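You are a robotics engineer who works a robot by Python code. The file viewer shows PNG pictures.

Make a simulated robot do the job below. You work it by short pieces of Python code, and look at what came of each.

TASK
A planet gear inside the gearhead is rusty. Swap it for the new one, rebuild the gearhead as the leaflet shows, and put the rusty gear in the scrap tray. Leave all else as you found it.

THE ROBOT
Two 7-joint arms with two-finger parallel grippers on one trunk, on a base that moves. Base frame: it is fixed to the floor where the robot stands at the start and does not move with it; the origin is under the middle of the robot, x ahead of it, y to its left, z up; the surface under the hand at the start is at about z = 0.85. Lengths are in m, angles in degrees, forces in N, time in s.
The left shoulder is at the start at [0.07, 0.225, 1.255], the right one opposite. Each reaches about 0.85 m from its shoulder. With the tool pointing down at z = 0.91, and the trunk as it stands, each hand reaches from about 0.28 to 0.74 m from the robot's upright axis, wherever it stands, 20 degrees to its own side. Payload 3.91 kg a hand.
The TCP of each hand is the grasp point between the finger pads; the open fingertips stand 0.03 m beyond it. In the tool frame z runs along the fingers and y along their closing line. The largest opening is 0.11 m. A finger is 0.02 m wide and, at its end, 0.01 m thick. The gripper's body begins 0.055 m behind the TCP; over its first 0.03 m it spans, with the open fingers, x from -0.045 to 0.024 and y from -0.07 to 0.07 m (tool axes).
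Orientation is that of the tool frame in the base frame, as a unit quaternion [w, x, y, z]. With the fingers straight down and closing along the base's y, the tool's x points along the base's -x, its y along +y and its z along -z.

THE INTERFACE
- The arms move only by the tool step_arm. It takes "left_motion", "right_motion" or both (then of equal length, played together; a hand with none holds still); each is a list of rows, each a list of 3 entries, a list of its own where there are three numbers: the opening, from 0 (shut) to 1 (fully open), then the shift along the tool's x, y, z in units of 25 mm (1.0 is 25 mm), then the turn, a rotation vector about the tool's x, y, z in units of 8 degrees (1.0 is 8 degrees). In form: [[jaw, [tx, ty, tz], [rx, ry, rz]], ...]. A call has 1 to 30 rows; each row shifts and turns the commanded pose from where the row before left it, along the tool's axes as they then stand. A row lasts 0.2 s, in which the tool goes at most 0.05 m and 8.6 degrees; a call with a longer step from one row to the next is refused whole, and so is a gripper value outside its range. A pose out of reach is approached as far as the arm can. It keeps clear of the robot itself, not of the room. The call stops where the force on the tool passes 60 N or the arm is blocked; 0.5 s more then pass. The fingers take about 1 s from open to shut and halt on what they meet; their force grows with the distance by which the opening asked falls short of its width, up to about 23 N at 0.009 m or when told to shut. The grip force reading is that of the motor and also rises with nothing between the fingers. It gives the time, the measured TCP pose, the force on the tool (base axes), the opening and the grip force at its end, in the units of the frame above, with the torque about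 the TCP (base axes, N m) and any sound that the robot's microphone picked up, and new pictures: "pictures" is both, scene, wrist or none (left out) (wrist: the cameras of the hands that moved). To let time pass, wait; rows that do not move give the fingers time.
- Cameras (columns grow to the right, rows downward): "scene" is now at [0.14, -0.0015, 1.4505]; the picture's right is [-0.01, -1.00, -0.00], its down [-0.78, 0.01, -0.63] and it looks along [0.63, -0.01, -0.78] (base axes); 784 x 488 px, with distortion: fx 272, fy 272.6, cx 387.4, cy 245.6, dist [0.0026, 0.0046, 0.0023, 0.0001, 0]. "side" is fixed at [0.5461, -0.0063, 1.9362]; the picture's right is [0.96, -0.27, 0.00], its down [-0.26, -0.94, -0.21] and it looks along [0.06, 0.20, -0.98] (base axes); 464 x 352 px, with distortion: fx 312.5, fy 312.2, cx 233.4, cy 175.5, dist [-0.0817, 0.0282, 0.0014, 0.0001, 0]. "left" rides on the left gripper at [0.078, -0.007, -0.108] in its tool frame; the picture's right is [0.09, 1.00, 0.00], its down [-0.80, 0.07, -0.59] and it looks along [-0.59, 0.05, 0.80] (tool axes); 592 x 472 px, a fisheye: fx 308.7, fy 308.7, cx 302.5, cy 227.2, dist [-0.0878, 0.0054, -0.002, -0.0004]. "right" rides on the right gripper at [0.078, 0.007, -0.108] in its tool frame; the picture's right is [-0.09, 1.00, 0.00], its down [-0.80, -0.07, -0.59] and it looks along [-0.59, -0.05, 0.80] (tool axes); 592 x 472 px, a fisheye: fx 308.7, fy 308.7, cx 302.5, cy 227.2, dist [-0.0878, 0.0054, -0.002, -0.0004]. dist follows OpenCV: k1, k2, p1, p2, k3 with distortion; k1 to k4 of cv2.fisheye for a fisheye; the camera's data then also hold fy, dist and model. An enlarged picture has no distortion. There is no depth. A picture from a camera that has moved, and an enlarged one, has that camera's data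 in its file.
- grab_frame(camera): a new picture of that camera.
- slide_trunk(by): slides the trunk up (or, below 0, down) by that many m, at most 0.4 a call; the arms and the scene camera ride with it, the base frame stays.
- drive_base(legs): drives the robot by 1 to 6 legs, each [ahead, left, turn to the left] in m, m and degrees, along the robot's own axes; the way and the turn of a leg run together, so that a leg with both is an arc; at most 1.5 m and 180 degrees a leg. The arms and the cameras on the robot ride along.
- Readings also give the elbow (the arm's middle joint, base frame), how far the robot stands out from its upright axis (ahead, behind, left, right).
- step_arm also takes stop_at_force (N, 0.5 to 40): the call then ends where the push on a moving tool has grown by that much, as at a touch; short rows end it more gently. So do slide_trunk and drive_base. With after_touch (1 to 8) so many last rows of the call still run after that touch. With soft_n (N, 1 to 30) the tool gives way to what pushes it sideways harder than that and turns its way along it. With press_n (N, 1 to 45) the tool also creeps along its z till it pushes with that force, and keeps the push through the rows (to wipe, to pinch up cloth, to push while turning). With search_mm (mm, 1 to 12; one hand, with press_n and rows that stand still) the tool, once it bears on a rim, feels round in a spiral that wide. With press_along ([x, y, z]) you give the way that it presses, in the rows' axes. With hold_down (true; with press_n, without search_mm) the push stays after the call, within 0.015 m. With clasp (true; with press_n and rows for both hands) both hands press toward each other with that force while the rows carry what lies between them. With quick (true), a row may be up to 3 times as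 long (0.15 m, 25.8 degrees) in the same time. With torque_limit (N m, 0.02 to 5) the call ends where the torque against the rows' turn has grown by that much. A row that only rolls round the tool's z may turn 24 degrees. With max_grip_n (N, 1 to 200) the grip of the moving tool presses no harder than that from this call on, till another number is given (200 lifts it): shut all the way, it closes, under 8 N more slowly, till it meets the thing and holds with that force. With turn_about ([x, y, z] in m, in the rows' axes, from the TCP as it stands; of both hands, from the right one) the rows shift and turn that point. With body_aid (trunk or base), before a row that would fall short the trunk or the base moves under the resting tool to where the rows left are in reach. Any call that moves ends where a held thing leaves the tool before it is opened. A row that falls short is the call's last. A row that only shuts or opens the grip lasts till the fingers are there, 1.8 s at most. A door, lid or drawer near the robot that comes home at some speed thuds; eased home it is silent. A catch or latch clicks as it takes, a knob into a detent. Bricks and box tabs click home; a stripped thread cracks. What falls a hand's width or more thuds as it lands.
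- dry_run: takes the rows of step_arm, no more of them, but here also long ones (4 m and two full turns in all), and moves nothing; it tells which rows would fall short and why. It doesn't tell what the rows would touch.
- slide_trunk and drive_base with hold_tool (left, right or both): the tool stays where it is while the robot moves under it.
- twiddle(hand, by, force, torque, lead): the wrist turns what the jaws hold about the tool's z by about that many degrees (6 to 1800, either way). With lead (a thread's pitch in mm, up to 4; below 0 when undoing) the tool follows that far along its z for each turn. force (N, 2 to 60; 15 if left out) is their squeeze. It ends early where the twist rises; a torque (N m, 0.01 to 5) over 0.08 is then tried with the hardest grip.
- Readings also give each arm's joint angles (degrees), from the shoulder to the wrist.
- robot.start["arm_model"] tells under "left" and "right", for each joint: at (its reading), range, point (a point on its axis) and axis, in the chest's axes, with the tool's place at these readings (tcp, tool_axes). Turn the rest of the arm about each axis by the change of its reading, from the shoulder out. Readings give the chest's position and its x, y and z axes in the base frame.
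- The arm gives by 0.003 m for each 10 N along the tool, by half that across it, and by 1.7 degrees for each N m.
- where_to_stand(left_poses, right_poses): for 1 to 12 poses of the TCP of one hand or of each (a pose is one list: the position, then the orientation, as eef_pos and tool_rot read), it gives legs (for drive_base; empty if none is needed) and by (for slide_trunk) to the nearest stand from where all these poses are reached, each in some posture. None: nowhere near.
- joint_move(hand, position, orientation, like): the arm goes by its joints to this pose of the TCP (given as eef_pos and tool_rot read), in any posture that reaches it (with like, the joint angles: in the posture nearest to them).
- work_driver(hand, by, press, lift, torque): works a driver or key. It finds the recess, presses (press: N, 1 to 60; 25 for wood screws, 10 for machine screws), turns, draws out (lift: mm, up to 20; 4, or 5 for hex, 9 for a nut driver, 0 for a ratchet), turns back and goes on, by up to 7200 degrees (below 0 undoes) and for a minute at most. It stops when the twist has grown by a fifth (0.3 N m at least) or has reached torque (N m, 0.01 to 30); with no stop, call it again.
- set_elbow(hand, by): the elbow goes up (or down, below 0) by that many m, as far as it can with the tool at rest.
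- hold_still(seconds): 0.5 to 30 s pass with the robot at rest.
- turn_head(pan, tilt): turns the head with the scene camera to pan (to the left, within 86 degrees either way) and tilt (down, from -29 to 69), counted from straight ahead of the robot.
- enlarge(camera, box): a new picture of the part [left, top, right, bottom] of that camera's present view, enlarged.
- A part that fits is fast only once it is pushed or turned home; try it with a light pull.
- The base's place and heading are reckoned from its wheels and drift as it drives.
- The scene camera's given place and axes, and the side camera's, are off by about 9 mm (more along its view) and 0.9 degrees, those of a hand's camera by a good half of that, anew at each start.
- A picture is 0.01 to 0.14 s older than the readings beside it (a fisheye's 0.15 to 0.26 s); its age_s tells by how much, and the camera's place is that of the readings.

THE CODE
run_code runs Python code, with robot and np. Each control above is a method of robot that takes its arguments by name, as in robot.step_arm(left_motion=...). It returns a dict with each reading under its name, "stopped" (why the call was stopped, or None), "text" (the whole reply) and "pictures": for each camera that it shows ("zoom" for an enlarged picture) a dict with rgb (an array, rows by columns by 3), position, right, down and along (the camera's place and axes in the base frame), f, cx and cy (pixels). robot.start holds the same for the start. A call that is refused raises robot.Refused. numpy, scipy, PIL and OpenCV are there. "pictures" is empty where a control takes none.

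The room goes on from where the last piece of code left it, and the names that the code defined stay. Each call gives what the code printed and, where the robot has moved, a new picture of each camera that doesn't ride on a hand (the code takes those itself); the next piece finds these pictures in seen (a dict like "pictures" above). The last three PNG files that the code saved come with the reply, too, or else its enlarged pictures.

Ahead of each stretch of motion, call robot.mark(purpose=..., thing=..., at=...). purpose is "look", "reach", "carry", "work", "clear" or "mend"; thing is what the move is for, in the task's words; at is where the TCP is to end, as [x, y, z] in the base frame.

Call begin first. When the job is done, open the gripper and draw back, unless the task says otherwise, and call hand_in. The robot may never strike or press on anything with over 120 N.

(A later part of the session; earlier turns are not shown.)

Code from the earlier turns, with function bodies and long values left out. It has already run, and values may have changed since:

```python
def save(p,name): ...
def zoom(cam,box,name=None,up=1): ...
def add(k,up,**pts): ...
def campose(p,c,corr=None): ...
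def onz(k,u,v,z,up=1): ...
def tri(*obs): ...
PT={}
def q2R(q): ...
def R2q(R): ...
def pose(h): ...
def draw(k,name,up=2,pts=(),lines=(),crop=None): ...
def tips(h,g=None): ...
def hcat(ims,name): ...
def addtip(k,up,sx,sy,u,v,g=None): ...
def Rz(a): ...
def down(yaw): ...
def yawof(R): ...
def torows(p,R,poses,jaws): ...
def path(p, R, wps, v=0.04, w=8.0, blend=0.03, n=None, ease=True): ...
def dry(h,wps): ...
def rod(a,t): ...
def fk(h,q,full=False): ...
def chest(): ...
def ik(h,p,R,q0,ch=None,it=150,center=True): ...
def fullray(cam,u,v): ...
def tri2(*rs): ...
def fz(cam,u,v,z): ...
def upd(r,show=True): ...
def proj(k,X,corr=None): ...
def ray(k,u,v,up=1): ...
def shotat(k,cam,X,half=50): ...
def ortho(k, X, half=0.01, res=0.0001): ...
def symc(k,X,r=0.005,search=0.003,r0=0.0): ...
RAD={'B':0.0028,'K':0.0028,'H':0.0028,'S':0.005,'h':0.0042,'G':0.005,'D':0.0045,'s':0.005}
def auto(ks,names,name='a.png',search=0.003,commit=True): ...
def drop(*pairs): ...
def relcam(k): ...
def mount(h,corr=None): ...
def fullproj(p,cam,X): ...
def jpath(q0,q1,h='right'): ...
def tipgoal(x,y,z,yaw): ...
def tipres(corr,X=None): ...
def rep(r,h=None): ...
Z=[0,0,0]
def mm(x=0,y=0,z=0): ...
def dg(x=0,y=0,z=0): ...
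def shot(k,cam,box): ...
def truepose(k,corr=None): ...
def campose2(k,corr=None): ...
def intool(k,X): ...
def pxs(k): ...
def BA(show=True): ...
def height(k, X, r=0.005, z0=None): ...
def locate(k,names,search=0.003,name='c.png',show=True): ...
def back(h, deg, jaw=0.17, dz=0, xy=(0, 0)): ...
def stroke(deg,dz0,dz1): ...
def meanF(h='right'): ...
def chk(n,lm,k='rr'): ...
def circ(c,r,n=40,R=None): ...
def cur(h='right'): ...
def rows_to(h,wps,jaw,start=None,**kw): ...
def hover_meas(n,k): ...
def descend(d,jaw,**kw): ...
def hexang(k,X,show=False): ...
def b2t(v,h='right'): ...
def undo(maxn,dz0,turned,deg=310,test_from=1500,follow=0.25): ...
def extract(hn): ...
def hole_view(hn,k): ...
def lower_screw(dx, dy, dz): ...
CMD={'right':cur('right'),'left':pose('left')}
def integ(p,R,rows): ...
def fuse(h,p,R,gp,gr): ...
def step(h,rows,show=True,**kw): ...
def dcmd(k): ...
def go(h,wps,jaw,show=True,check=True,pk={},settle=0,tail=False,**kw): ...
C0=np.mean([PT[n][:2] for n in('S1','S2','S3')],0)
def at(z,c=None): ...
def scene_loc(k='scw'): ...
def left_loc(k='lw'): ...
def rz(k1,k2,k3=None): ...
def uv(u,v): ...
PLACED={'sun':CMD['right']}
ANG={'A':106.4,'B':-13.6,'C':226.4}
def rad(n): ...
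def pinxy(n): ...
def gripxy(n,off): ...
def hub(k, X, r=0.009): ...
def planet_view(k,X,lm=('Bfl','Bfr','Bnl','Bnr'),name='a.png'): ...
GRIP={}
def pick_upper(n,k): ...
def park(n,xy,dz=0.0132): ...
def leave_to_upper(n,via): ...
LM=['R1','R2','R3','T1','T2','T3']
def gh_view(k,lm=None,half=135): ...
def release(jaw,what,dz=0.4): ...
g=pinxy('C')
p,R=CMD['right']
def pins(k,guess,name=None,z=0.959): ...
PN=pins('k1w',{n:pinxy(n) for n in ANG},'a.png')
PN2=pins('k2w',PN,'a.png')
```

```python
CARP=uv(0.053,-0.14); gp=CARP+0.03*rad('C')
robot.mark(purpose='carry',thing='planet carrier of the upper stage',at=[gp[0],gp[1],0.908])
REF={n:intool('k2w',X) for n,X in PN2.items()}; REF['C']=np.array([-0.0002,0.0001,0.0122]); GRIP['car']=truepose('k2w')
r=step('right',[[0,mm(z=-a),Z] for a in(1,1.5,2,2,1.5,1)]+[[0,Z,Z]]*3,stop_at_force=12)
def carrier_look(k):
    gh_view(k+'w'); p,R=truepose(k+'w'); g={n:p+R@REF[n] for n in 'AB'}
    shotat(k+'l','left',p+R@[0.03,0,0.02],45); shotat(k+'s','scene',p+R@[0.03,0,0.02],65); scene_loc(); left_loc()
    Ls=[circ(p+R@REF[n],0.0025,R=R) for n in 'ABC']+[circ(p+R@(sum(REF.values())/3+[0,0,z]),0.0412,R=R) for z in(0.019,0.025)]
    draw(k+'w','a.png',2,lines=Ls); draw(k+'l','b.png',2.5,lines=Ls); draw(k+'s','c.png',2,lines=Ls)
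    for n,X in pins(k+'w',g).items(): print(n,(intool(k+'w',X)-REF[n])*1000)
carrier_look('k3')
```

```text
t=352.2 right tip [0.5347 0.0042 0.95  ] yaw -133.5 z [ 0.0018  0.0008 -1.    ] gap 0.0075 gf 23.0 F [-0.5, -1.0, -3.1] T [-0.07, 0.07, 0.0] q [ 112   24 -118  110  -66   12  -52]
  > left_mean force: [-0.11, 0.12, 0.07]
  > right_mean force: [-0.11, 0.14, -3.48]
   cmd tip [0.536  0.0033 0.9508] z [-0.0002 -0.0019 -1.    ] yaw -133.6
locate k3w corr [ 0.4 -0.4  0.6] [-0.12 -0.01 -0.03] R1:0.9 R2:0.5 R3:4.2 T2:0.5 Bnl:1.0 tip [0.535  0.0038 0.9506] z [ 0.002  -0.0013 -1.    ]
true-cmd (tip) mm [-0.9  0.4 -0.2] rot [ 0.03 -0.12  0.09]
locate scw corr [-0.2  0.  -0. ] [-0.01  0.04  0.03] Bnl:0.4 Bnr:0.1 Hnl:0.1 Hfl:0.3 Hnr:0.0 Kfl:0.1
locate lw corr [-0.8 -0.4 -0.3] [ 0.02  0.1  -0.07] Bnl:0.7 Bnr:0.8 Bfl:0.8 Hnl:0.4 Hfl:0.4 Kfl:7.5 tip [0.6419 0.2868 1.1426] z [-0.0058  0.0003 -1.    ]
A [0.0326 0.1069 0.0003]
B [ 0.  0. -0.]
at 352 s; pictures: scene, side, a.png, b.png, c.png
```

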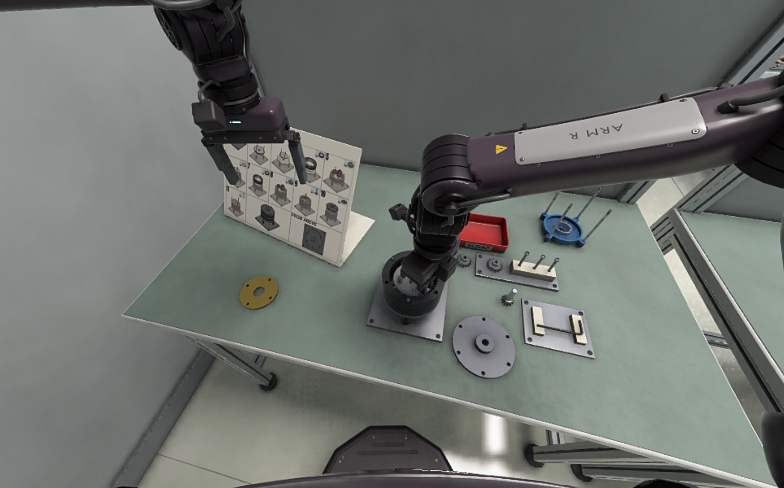

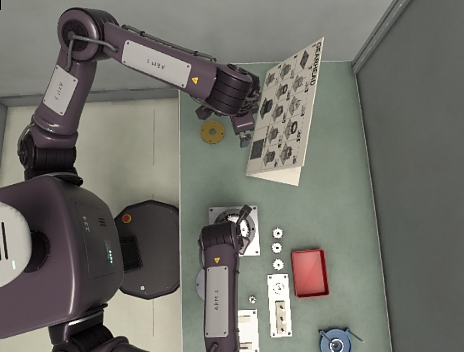

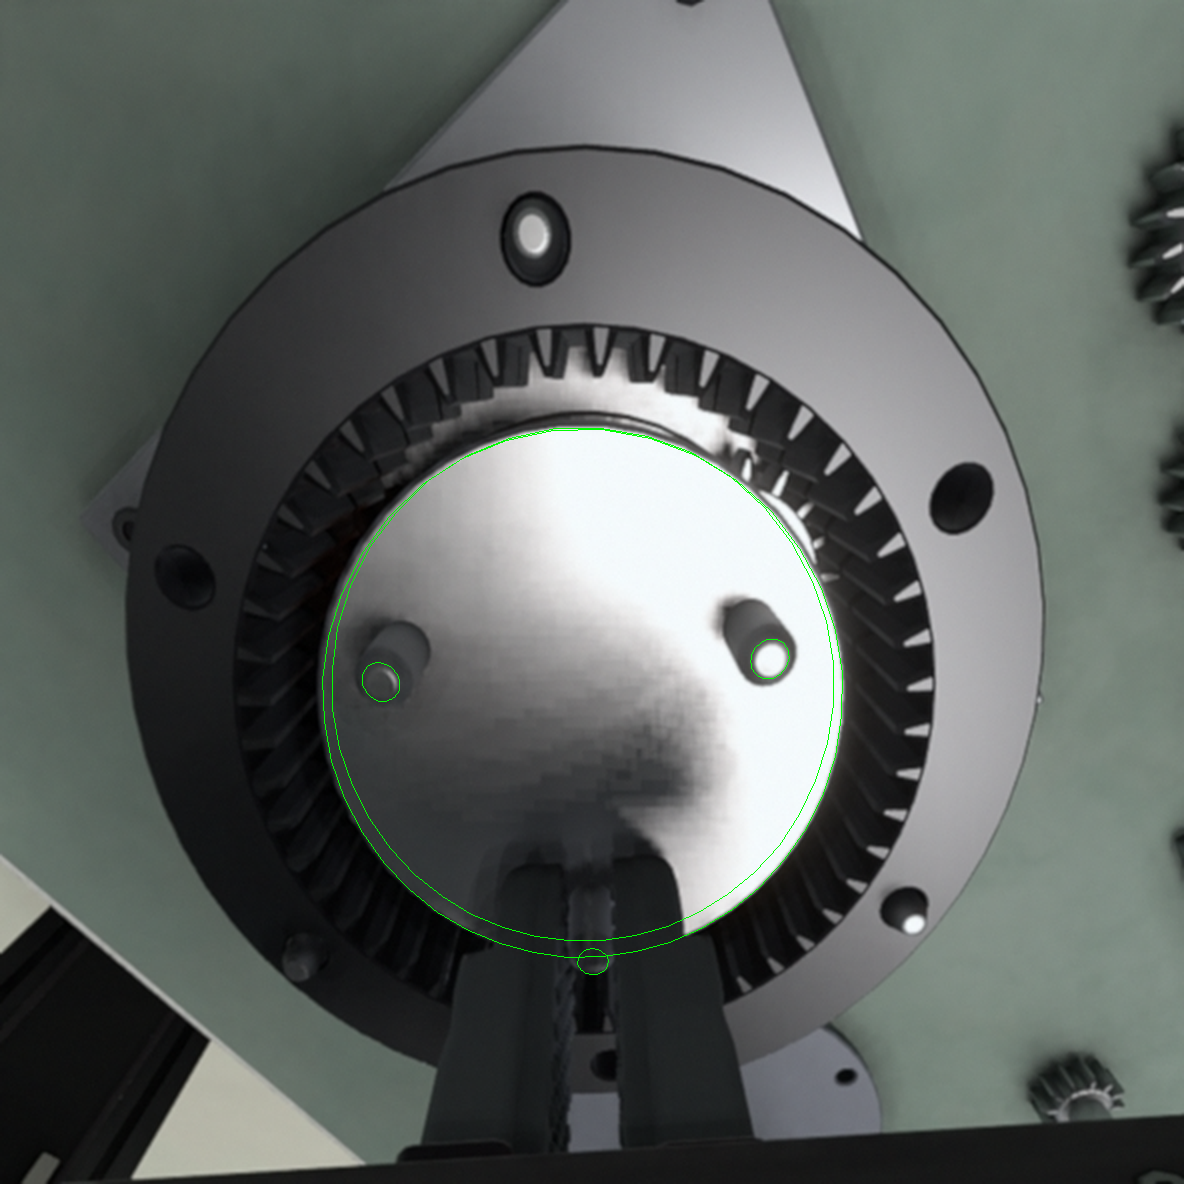

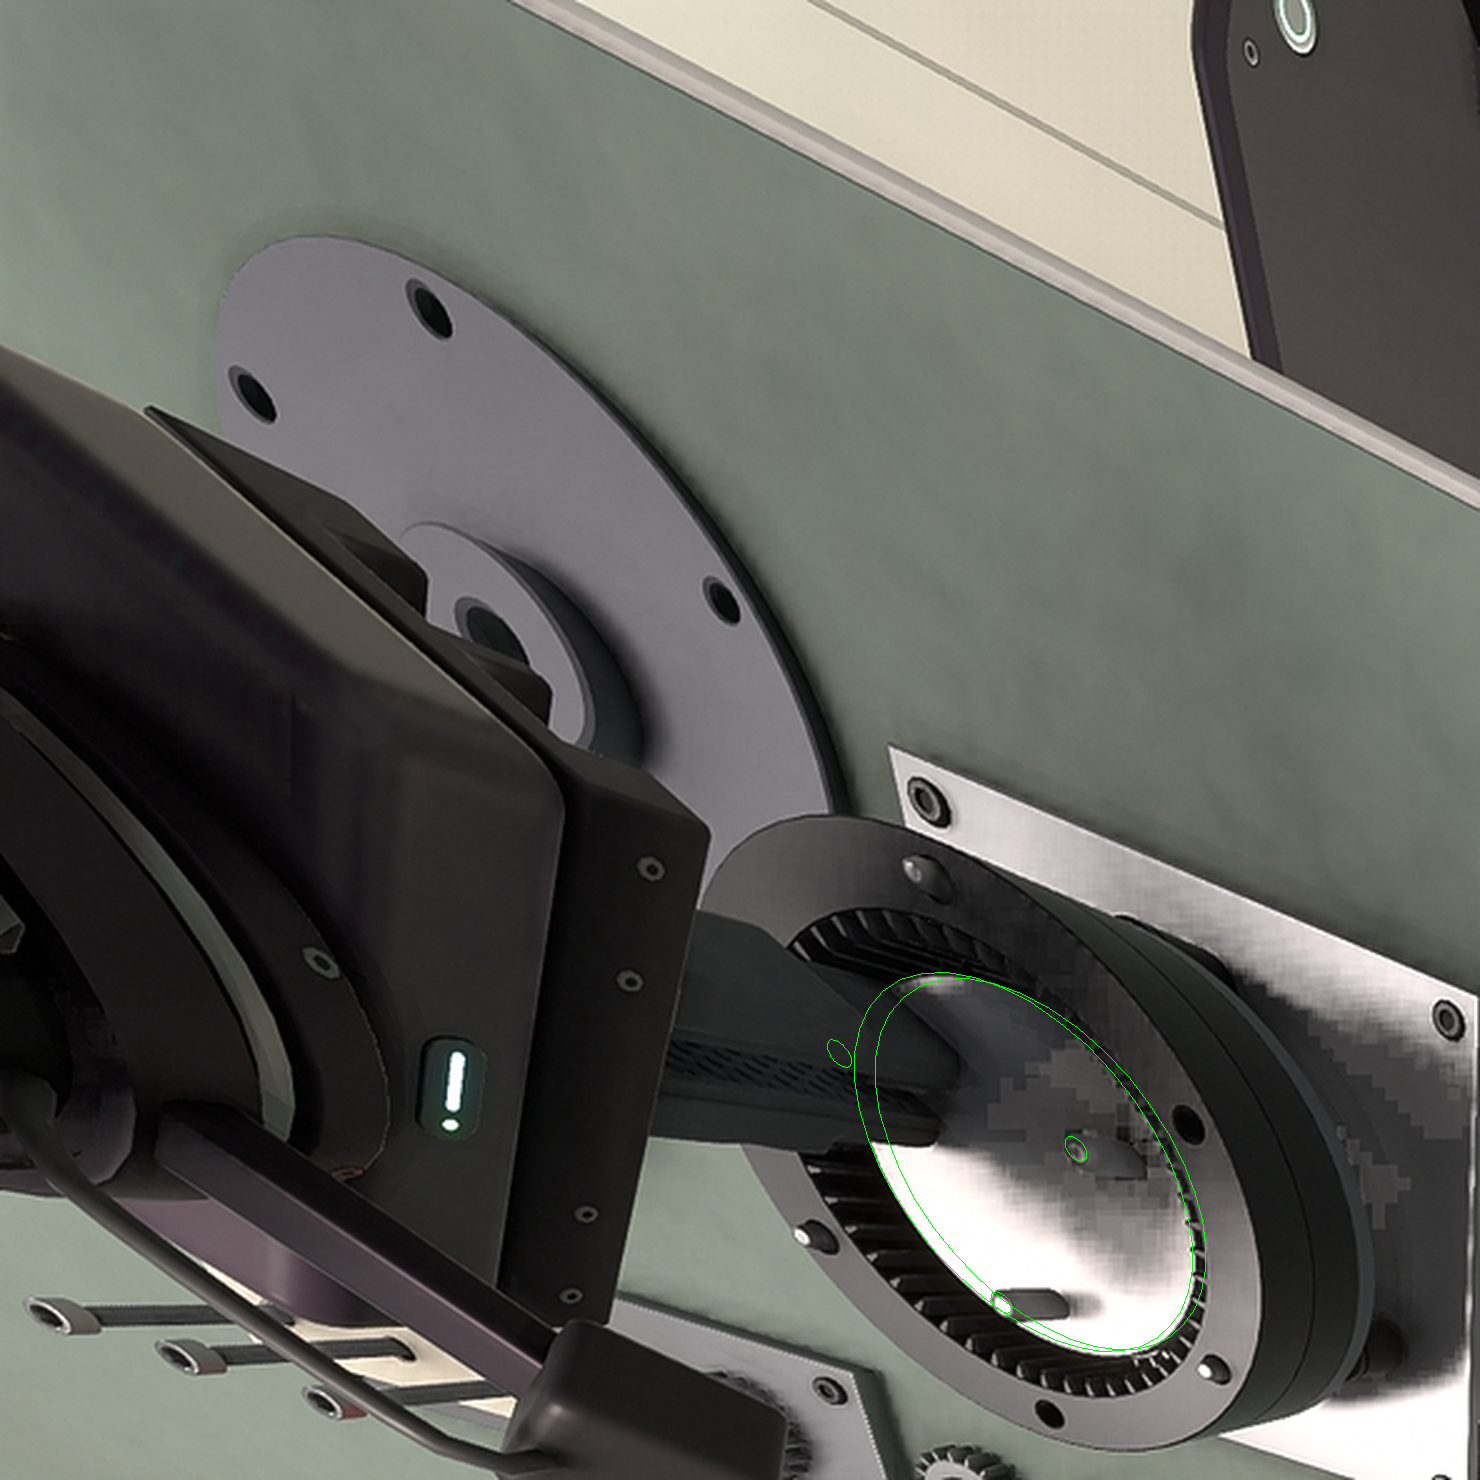

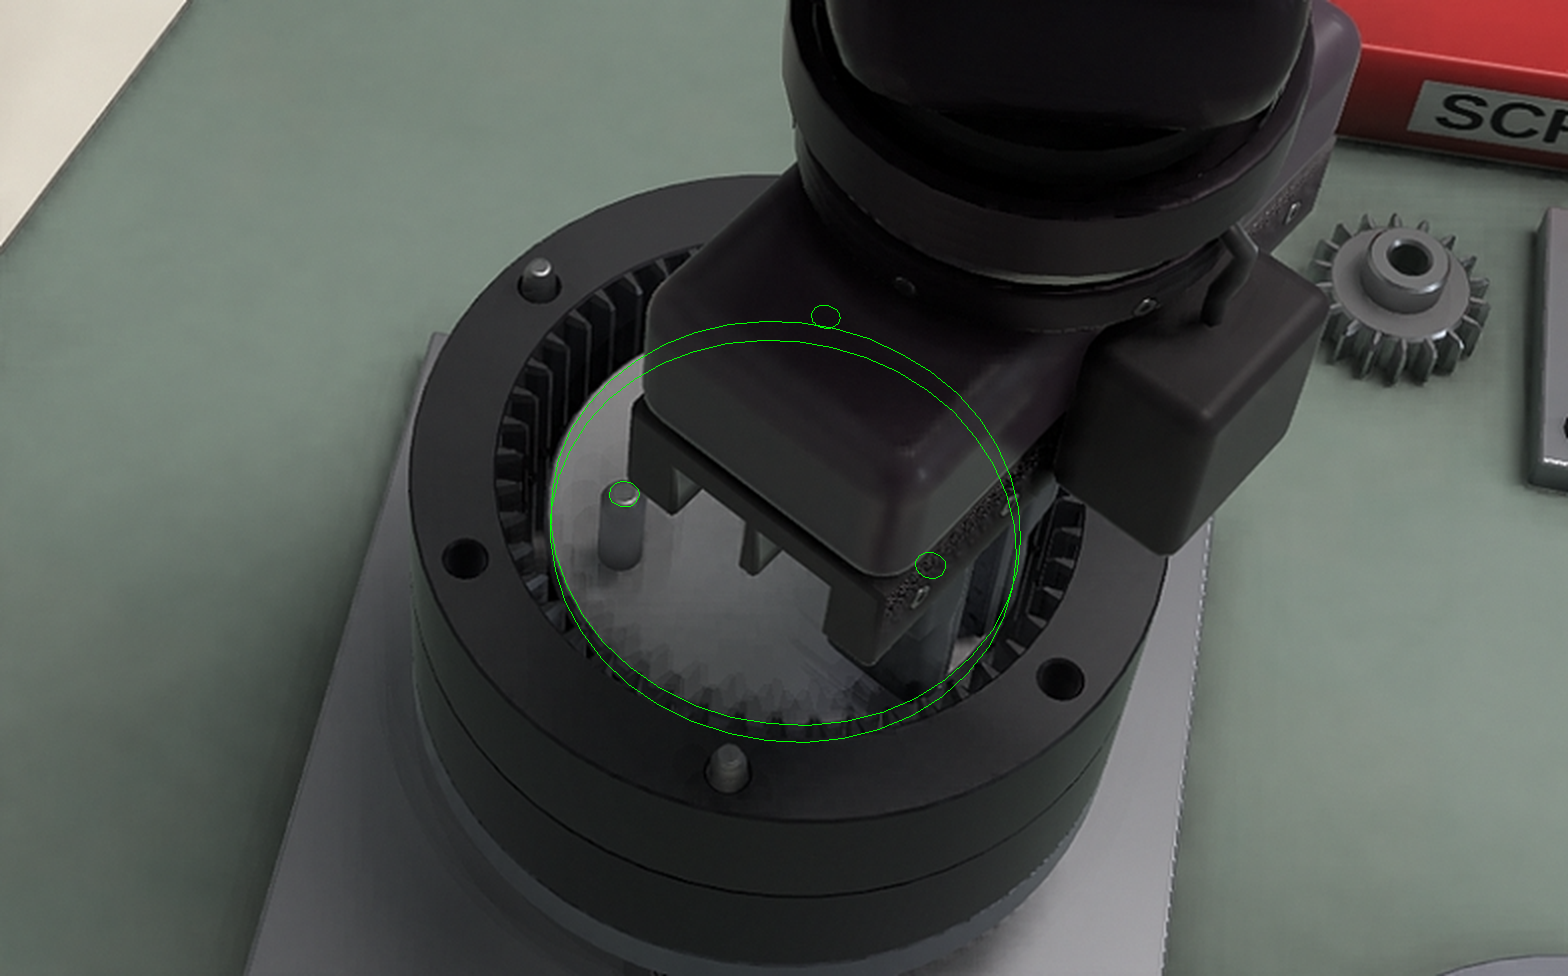

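```python
r=step('right',[[0,mm(z=-a),Z] for a in(2,3,4,5,6,7,7,7,7,6,4,2)]+[[0,Z,Z]]*2,stop_at_force=10)
carrier_look('k4')
```

```text
t=355.6 right tip [0.535  0.0026 1.0085] yaw -133.5 z [ 0.0018  0.0008 -1.    ] gap 0.0075 gf 22.8 F [-0.5, -0.7, -4.2] T [-0.08, 0.1, -0.01] q [ 118   26 -113  111  -71   20  -52]
  > left_mean force: [-0.35, -0.03, 0.02]
  > right_mean force: [-0.4, 0.07, -3.57]
   cmd tip [0.536  0.0035 1.0108] z [-0.0002 -0.0019 -1.    ] yaw -133.6
locate k4w corr [0.2 0.5 0.6] [ 0.04  0.05 -0.06] R1:0.5 R2:0.9 R3:13.1 T2:0.4 Bfl:0.5 Bnl:0.6 tip [0.5352 0.0032 1.0091] z [ 0.001   0.0015 -1.    ]
true-cmd (tip) mm [-0.8 -0.3 -1.6] rot [ 0.19 -0.07  0.06]
locate scw corr [-0.1  0.  -0.1] [-0.01  0.03  0.03] Bnl:0.4 Bnr:0.2 Hnl:0.1 Hfl:0.3 Hnr:0.1 Kfl:0.1
locate lw corr [-0.8 -0.3 -0.3] [ 0.03  0.11 -0.07] Bnl:0.3 Bnr:0.1 Bfl:0.6 Hnl:0.5 Hfl:0.5 Kfl:8.3 tip [0.6419 0.2868 1.1426] z [-0.006   0.0005 -1.    ]
A [-0.1087  0.1033 -0.0002]
B [-0.0707 -0.0018 -0.0001]
at 356 s; pictures: scene, side, a.png, b.png, c.png
```

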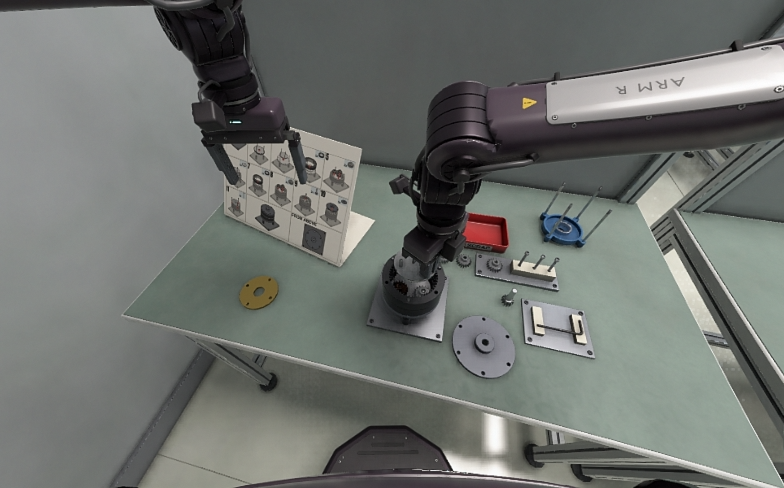

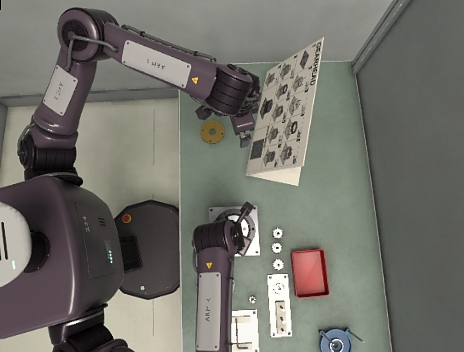

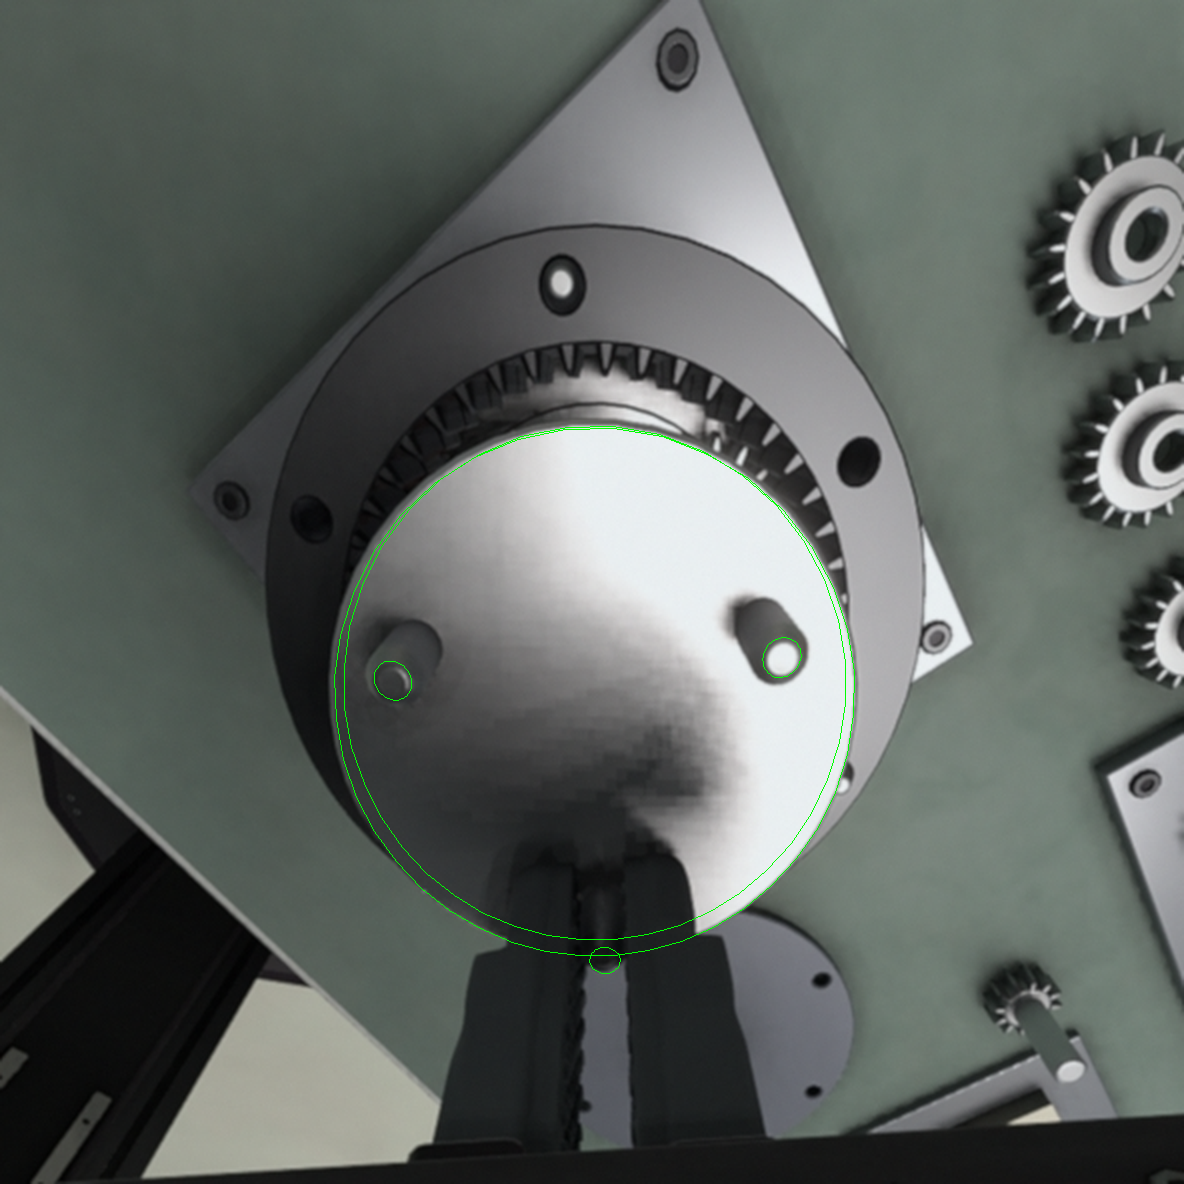

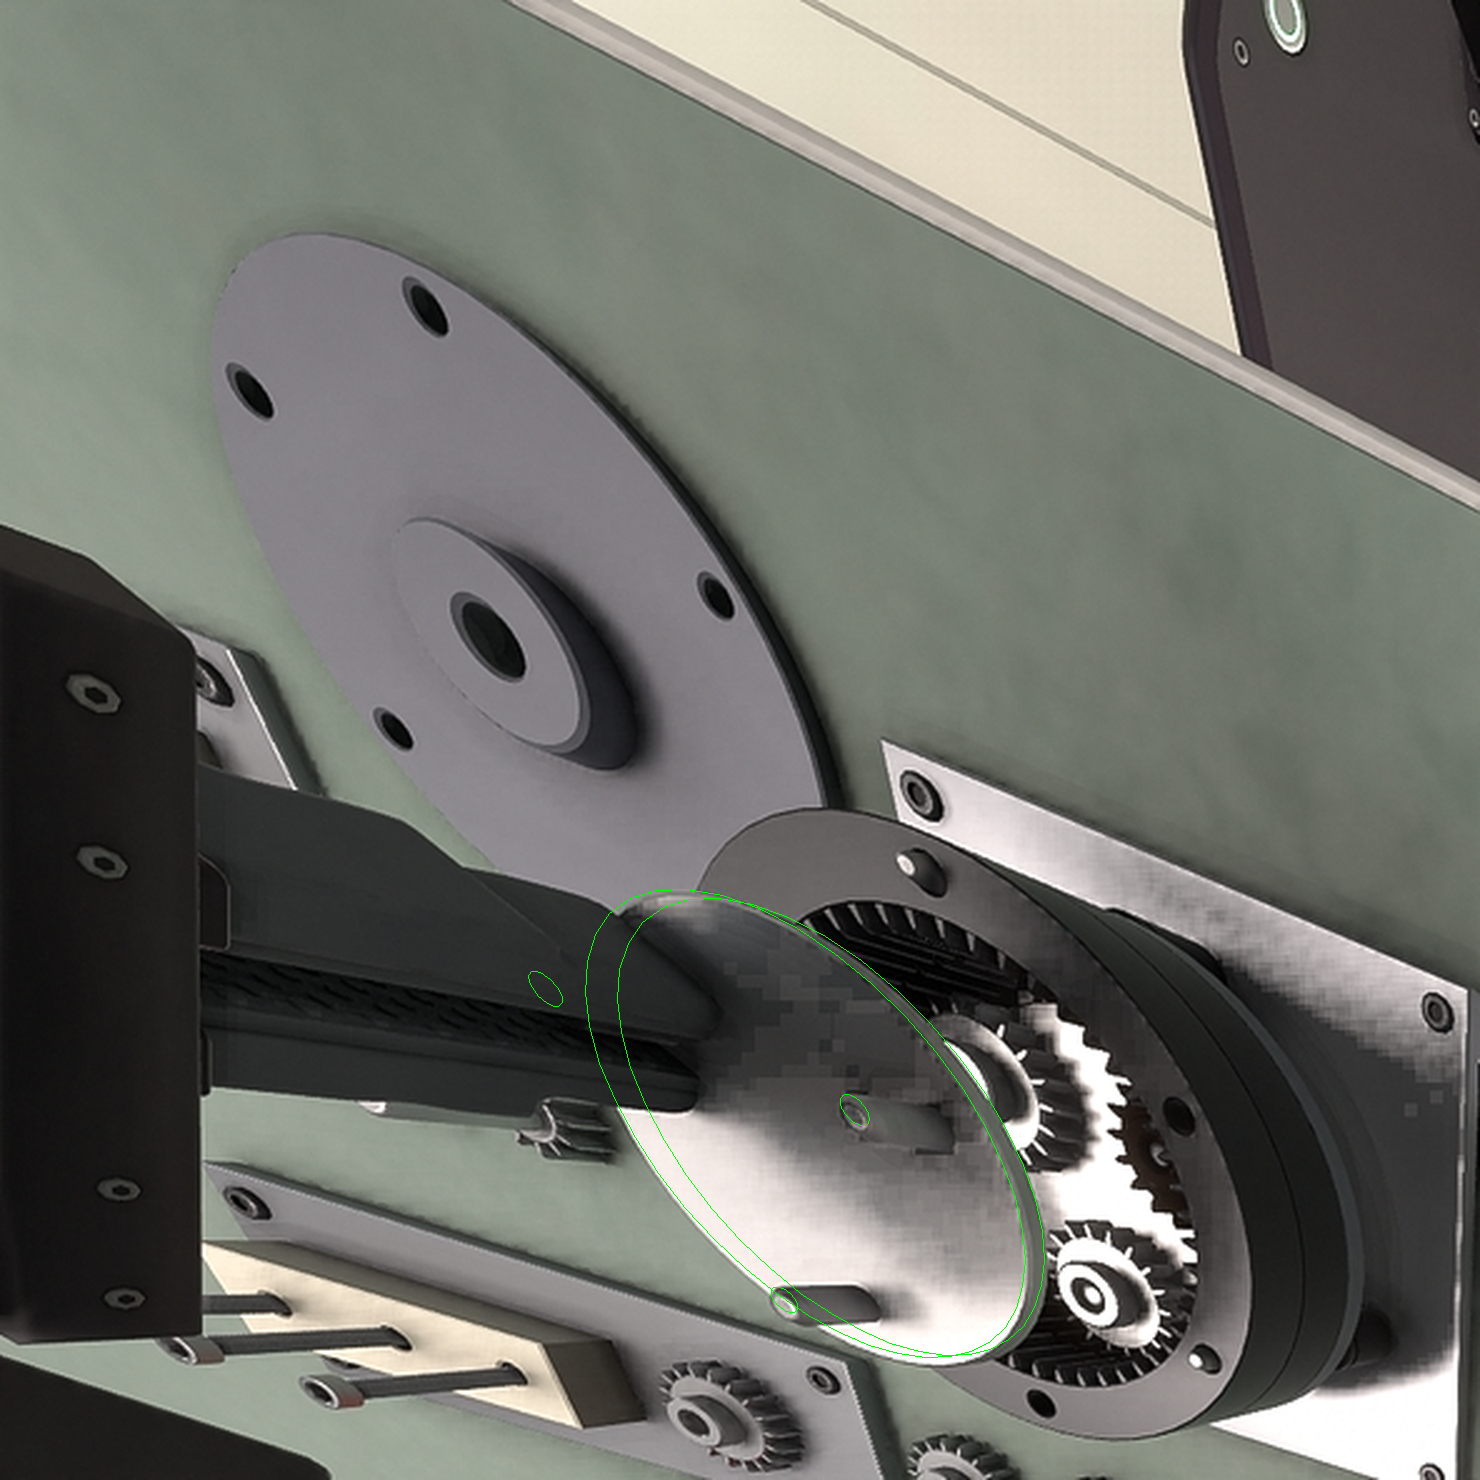

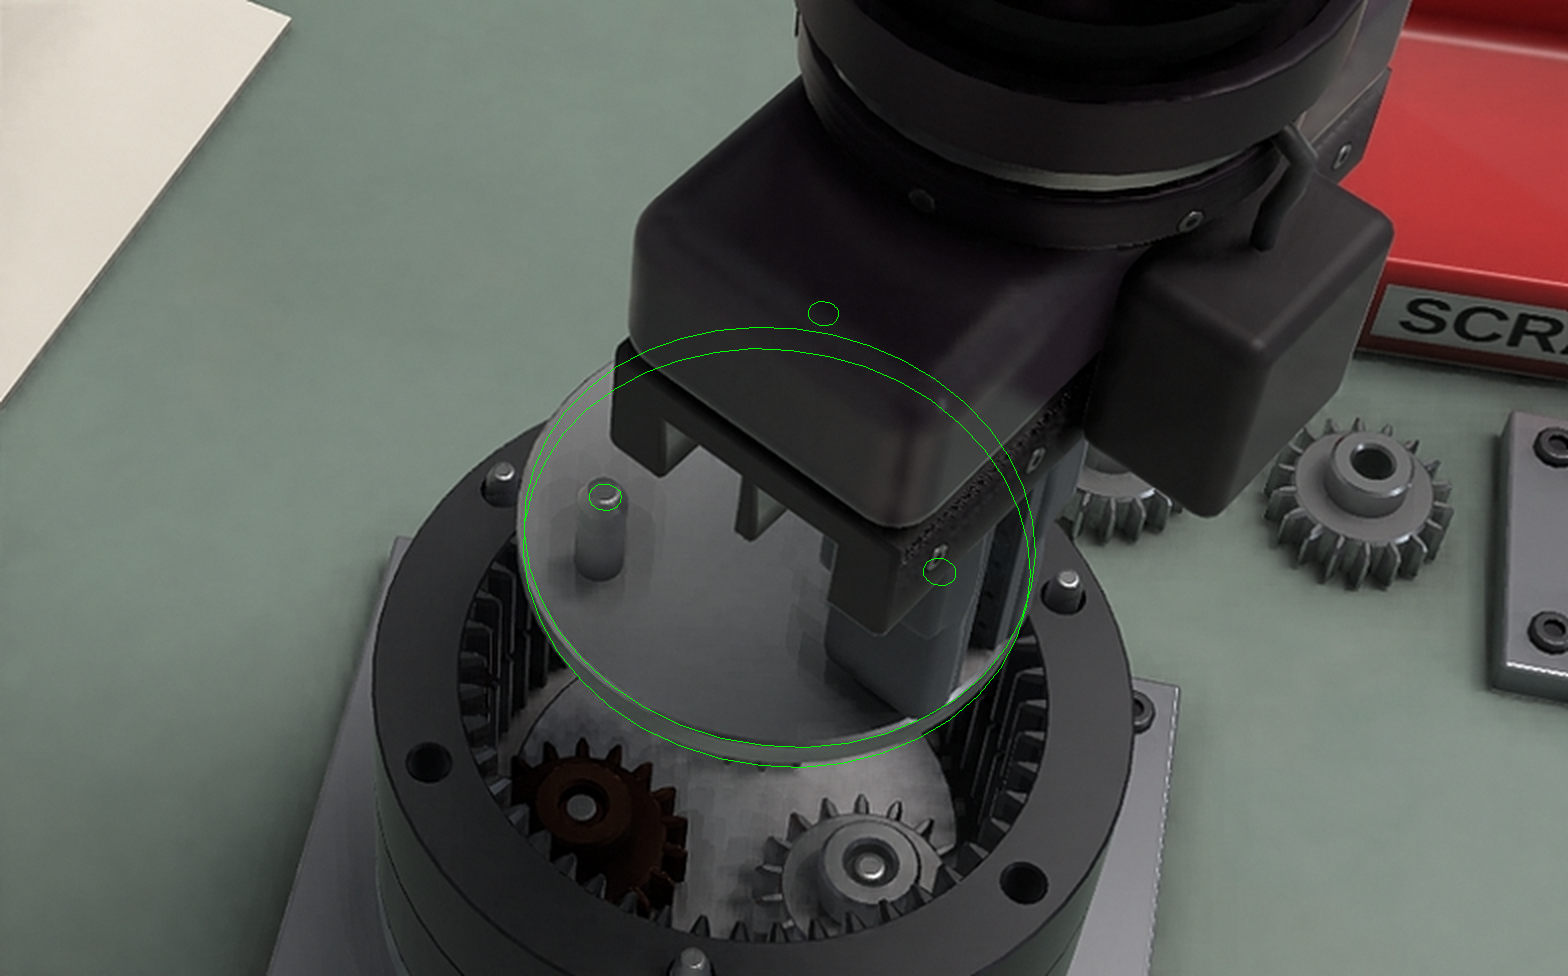

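```python
r=go('right',[tipgoal(gp[0],gp[1],1.011,226.4),tipgoal(gp[0],gp[1],0.886,226.4)],0,pk=dict(v=0.022,blend=0.035),show=False)
r=step('right',[[0,mm(z=1.3),Z]]*10,stop_at_force=4)
shotat('k5','right',np.r_[CARP,0.88],110); shotat('k5s','scene',np.r_[CARP,0.87],65); scene_loc(); left_loc()
shotat('w_t','side',at(0.94),39); shotat('w_s','scene',at(0.94),65)
draw('w_t','a.png',4,crop=(400,180,1480,1260)); draw('w_s','b.png',3,crop=(600,150,1800,1250)); hcat([draw('k5',None,1.2),draw('k5s',None,1.2)],'c.png')
```

```text
t=362.2 right tip [ 0.5552 -0.1466  0.8756] yaw -133.6 z [ 0.0018  0.0008 -1.    ] gap 0.0075 gf 23.0 F [0.1, -0.6, -2.6] T [-0.08, 0.02, 0.03] q [ 106   45 -127  108  -62    3  -77]
  > stopped in row 10 (right hand): the force on the tool changed by as much as was asked; the commanded pose now lies on the row's line, as far along as the tool got
   cmd tip [ 0.5552 -0.1449  0.8756] z [ 0.  0. -1.] yaw -133.6
locate scw corr [-0.2  0.  -0. ] [-0.    0.03  0.03] Bnl:0.4 Bnr:0.3 Hnl:4.8 Hfl:0.3 Hnr:0.2 Kfl:0.2
locate lw corr [-0.2 -0.2 -0. ] [-0.01  0.04 -0.01] Bnl:0.2 Bnr:0.4 Bfl:0.2 Hnl:0.3 Hfl:0.2 Kfl:6.0 tip [0.6414 0.2859 1.1413] z [-0.0047 -0.0002 -1.    ]
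at 362 s; pictures: scene, side, a.png, b.png, c.png
```

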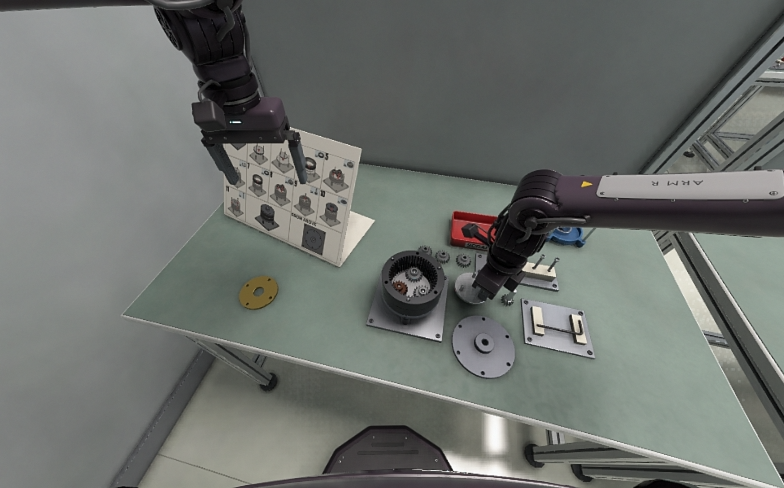

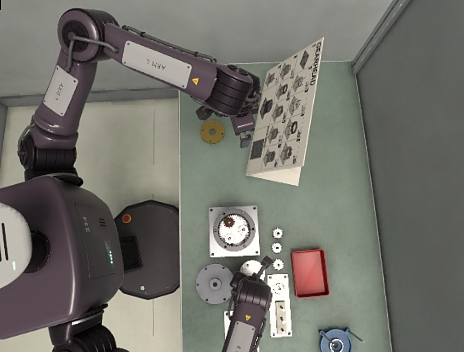

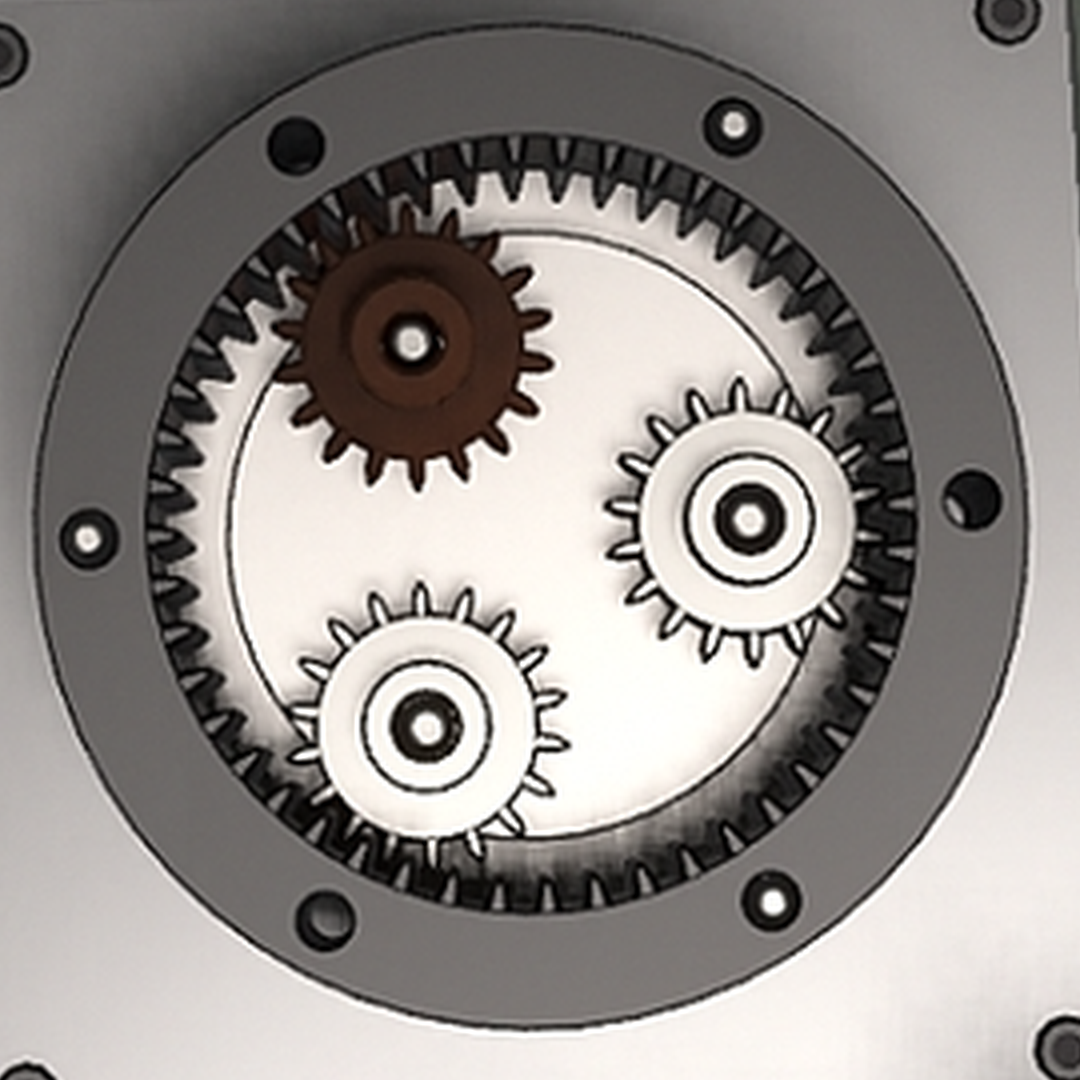

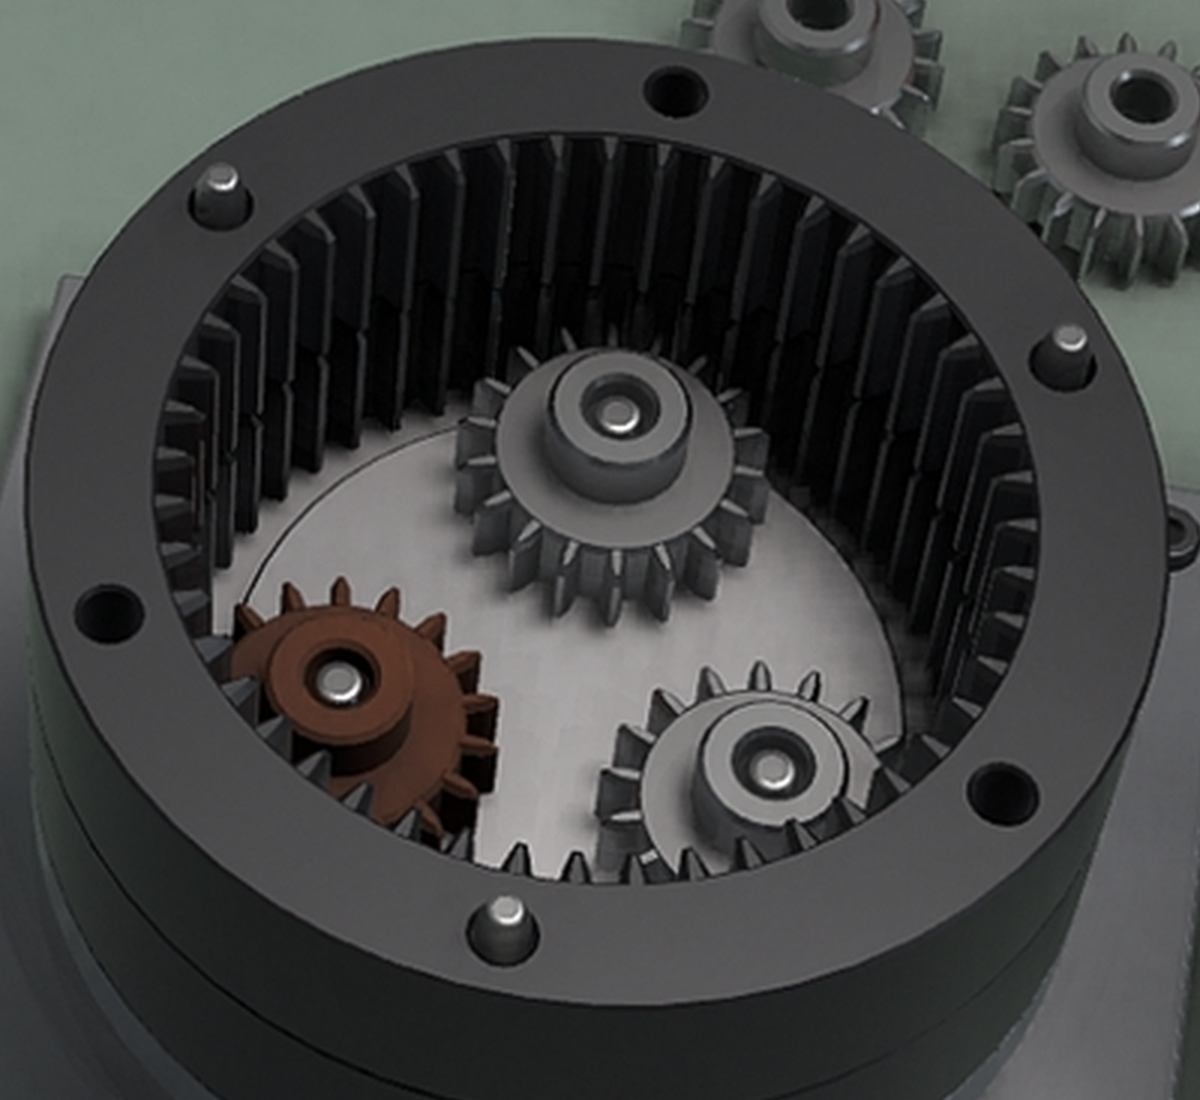

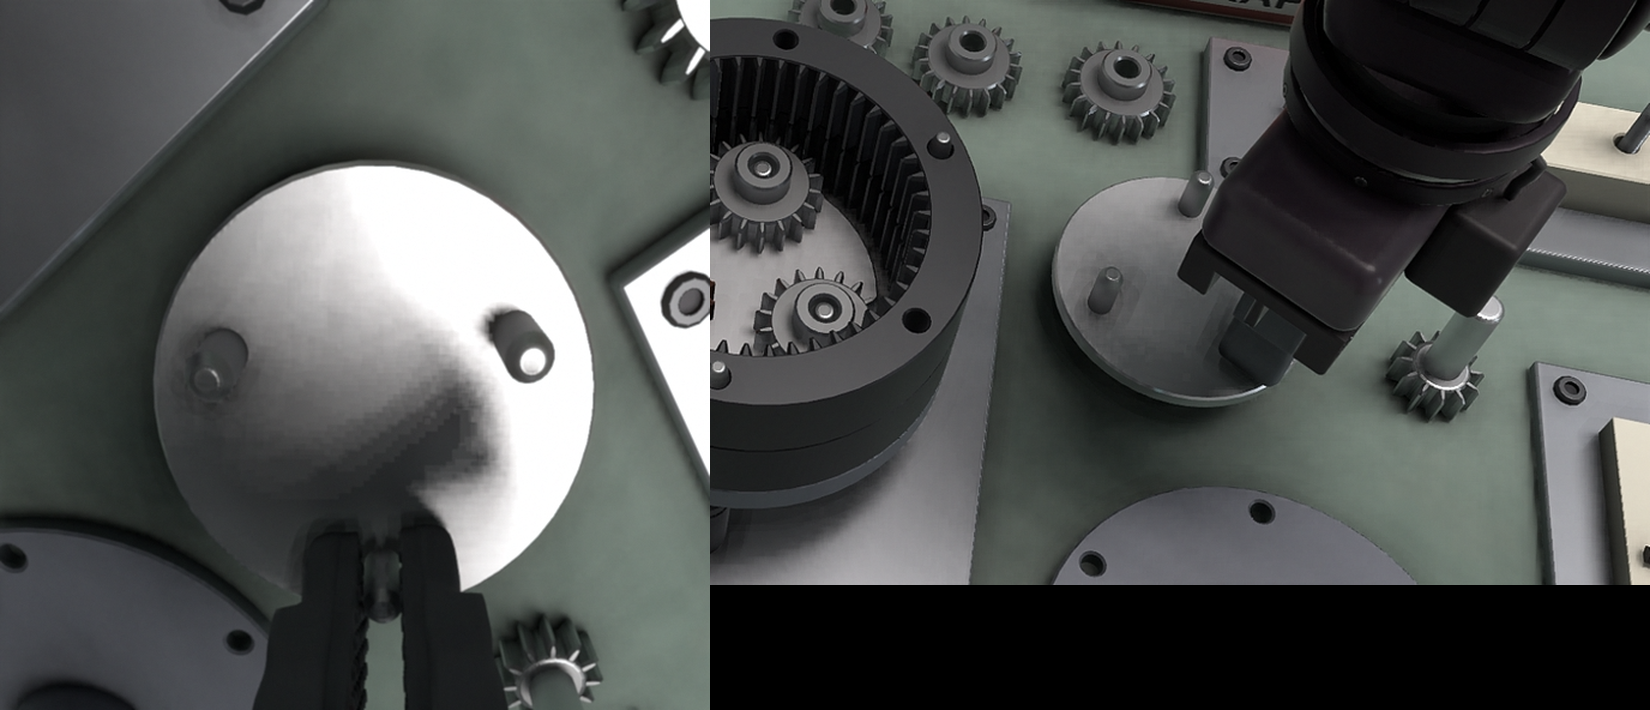

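```python
LW={'A':tri(('w_t',811,521,4),('w_s',938,826,3)),'B':tri(('w_t',1149,698,4),('w_s',1220,556,3)),'C':tri(('w_t',827,906,4),('w_s',1373,913,3))}
for n,X in LW.items(): print(n,X,(X[:2]-pinxy(n))*1000)
PLACED['car']=CMD['right']
release(0.16,'planet carrier on the bench',dz=0)
g=gripxy('A',0.006); robot.mark(purpose='reach',thing='rusty planet gear',at=[g[0],g[1],0.956])
p,R=CMD['right']
r=go('right',[(p+[0,0,0.04],None),tipgoal(p[0],p[1],1.0,200),tipgoal(g[0],g[1],1.01,106.4),tipgoal(g[0],g[1],0.966,106.4)],([0,0.25,0.7,1],[0.16,0.16,0.215,0.215]),pk=dict(v=0.035),tail=True,settle=2)
Y=planet_view('rA',at(LW['A'][2],pinxy('A')))
shotat('k6s','scene',np.r_[CARP,0.87],65); draw('k6s','b.png',1.2)
```

```text
A [0.5489 0.0542 0.9337] [0.0973 0.0341]
B [0.5865 0.0184 0.9341] [0.002  0.0236]
C [0.5368 0.0039 0.9338] [0.2081 0.2112]
t=368.8 right tip [0.5513 0.0489 0.9669] yaw 106.4 z [ 0.0036  0.0048 -1.    ] gap 0.0238 gf 0.1 F [0.4, 0.1, 0.5] T [0.01, 0.03, 0.03] q [ 111   17 -113  102  -69   15   68]
  > left_mean force: [0.09, 0.03, -0.1]
  > right_mean force: [0.39, 0.11, -0.19]
   cmd tip [0.5506 0.0485 0.9661] z [ 0.0004  0.0006 -1.    ] yaw 106.4
locate rAw corr [-1.1  0.3  0.5] [ 0.13  0.08 -0.03] R1:0.5 R2:0.2 R3:0.7 T3:0.3 Bfr:0.2 Bnr:0.8 tip [0.5502 0.0494 0.9674] z [ 0.0023  0.007  -1.    ]
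true-cmd (tip) mm [-0.4  0.9  1.4] rot [ 0.37 -0.1  -0.01]
hub [0.5489 0.0539 0.9337] [ 0.1 -0.3  0. ] tool [-4.4833  0.0948 63.7837]
at 369 s; pictures: scene, side, a.png, b.png
```

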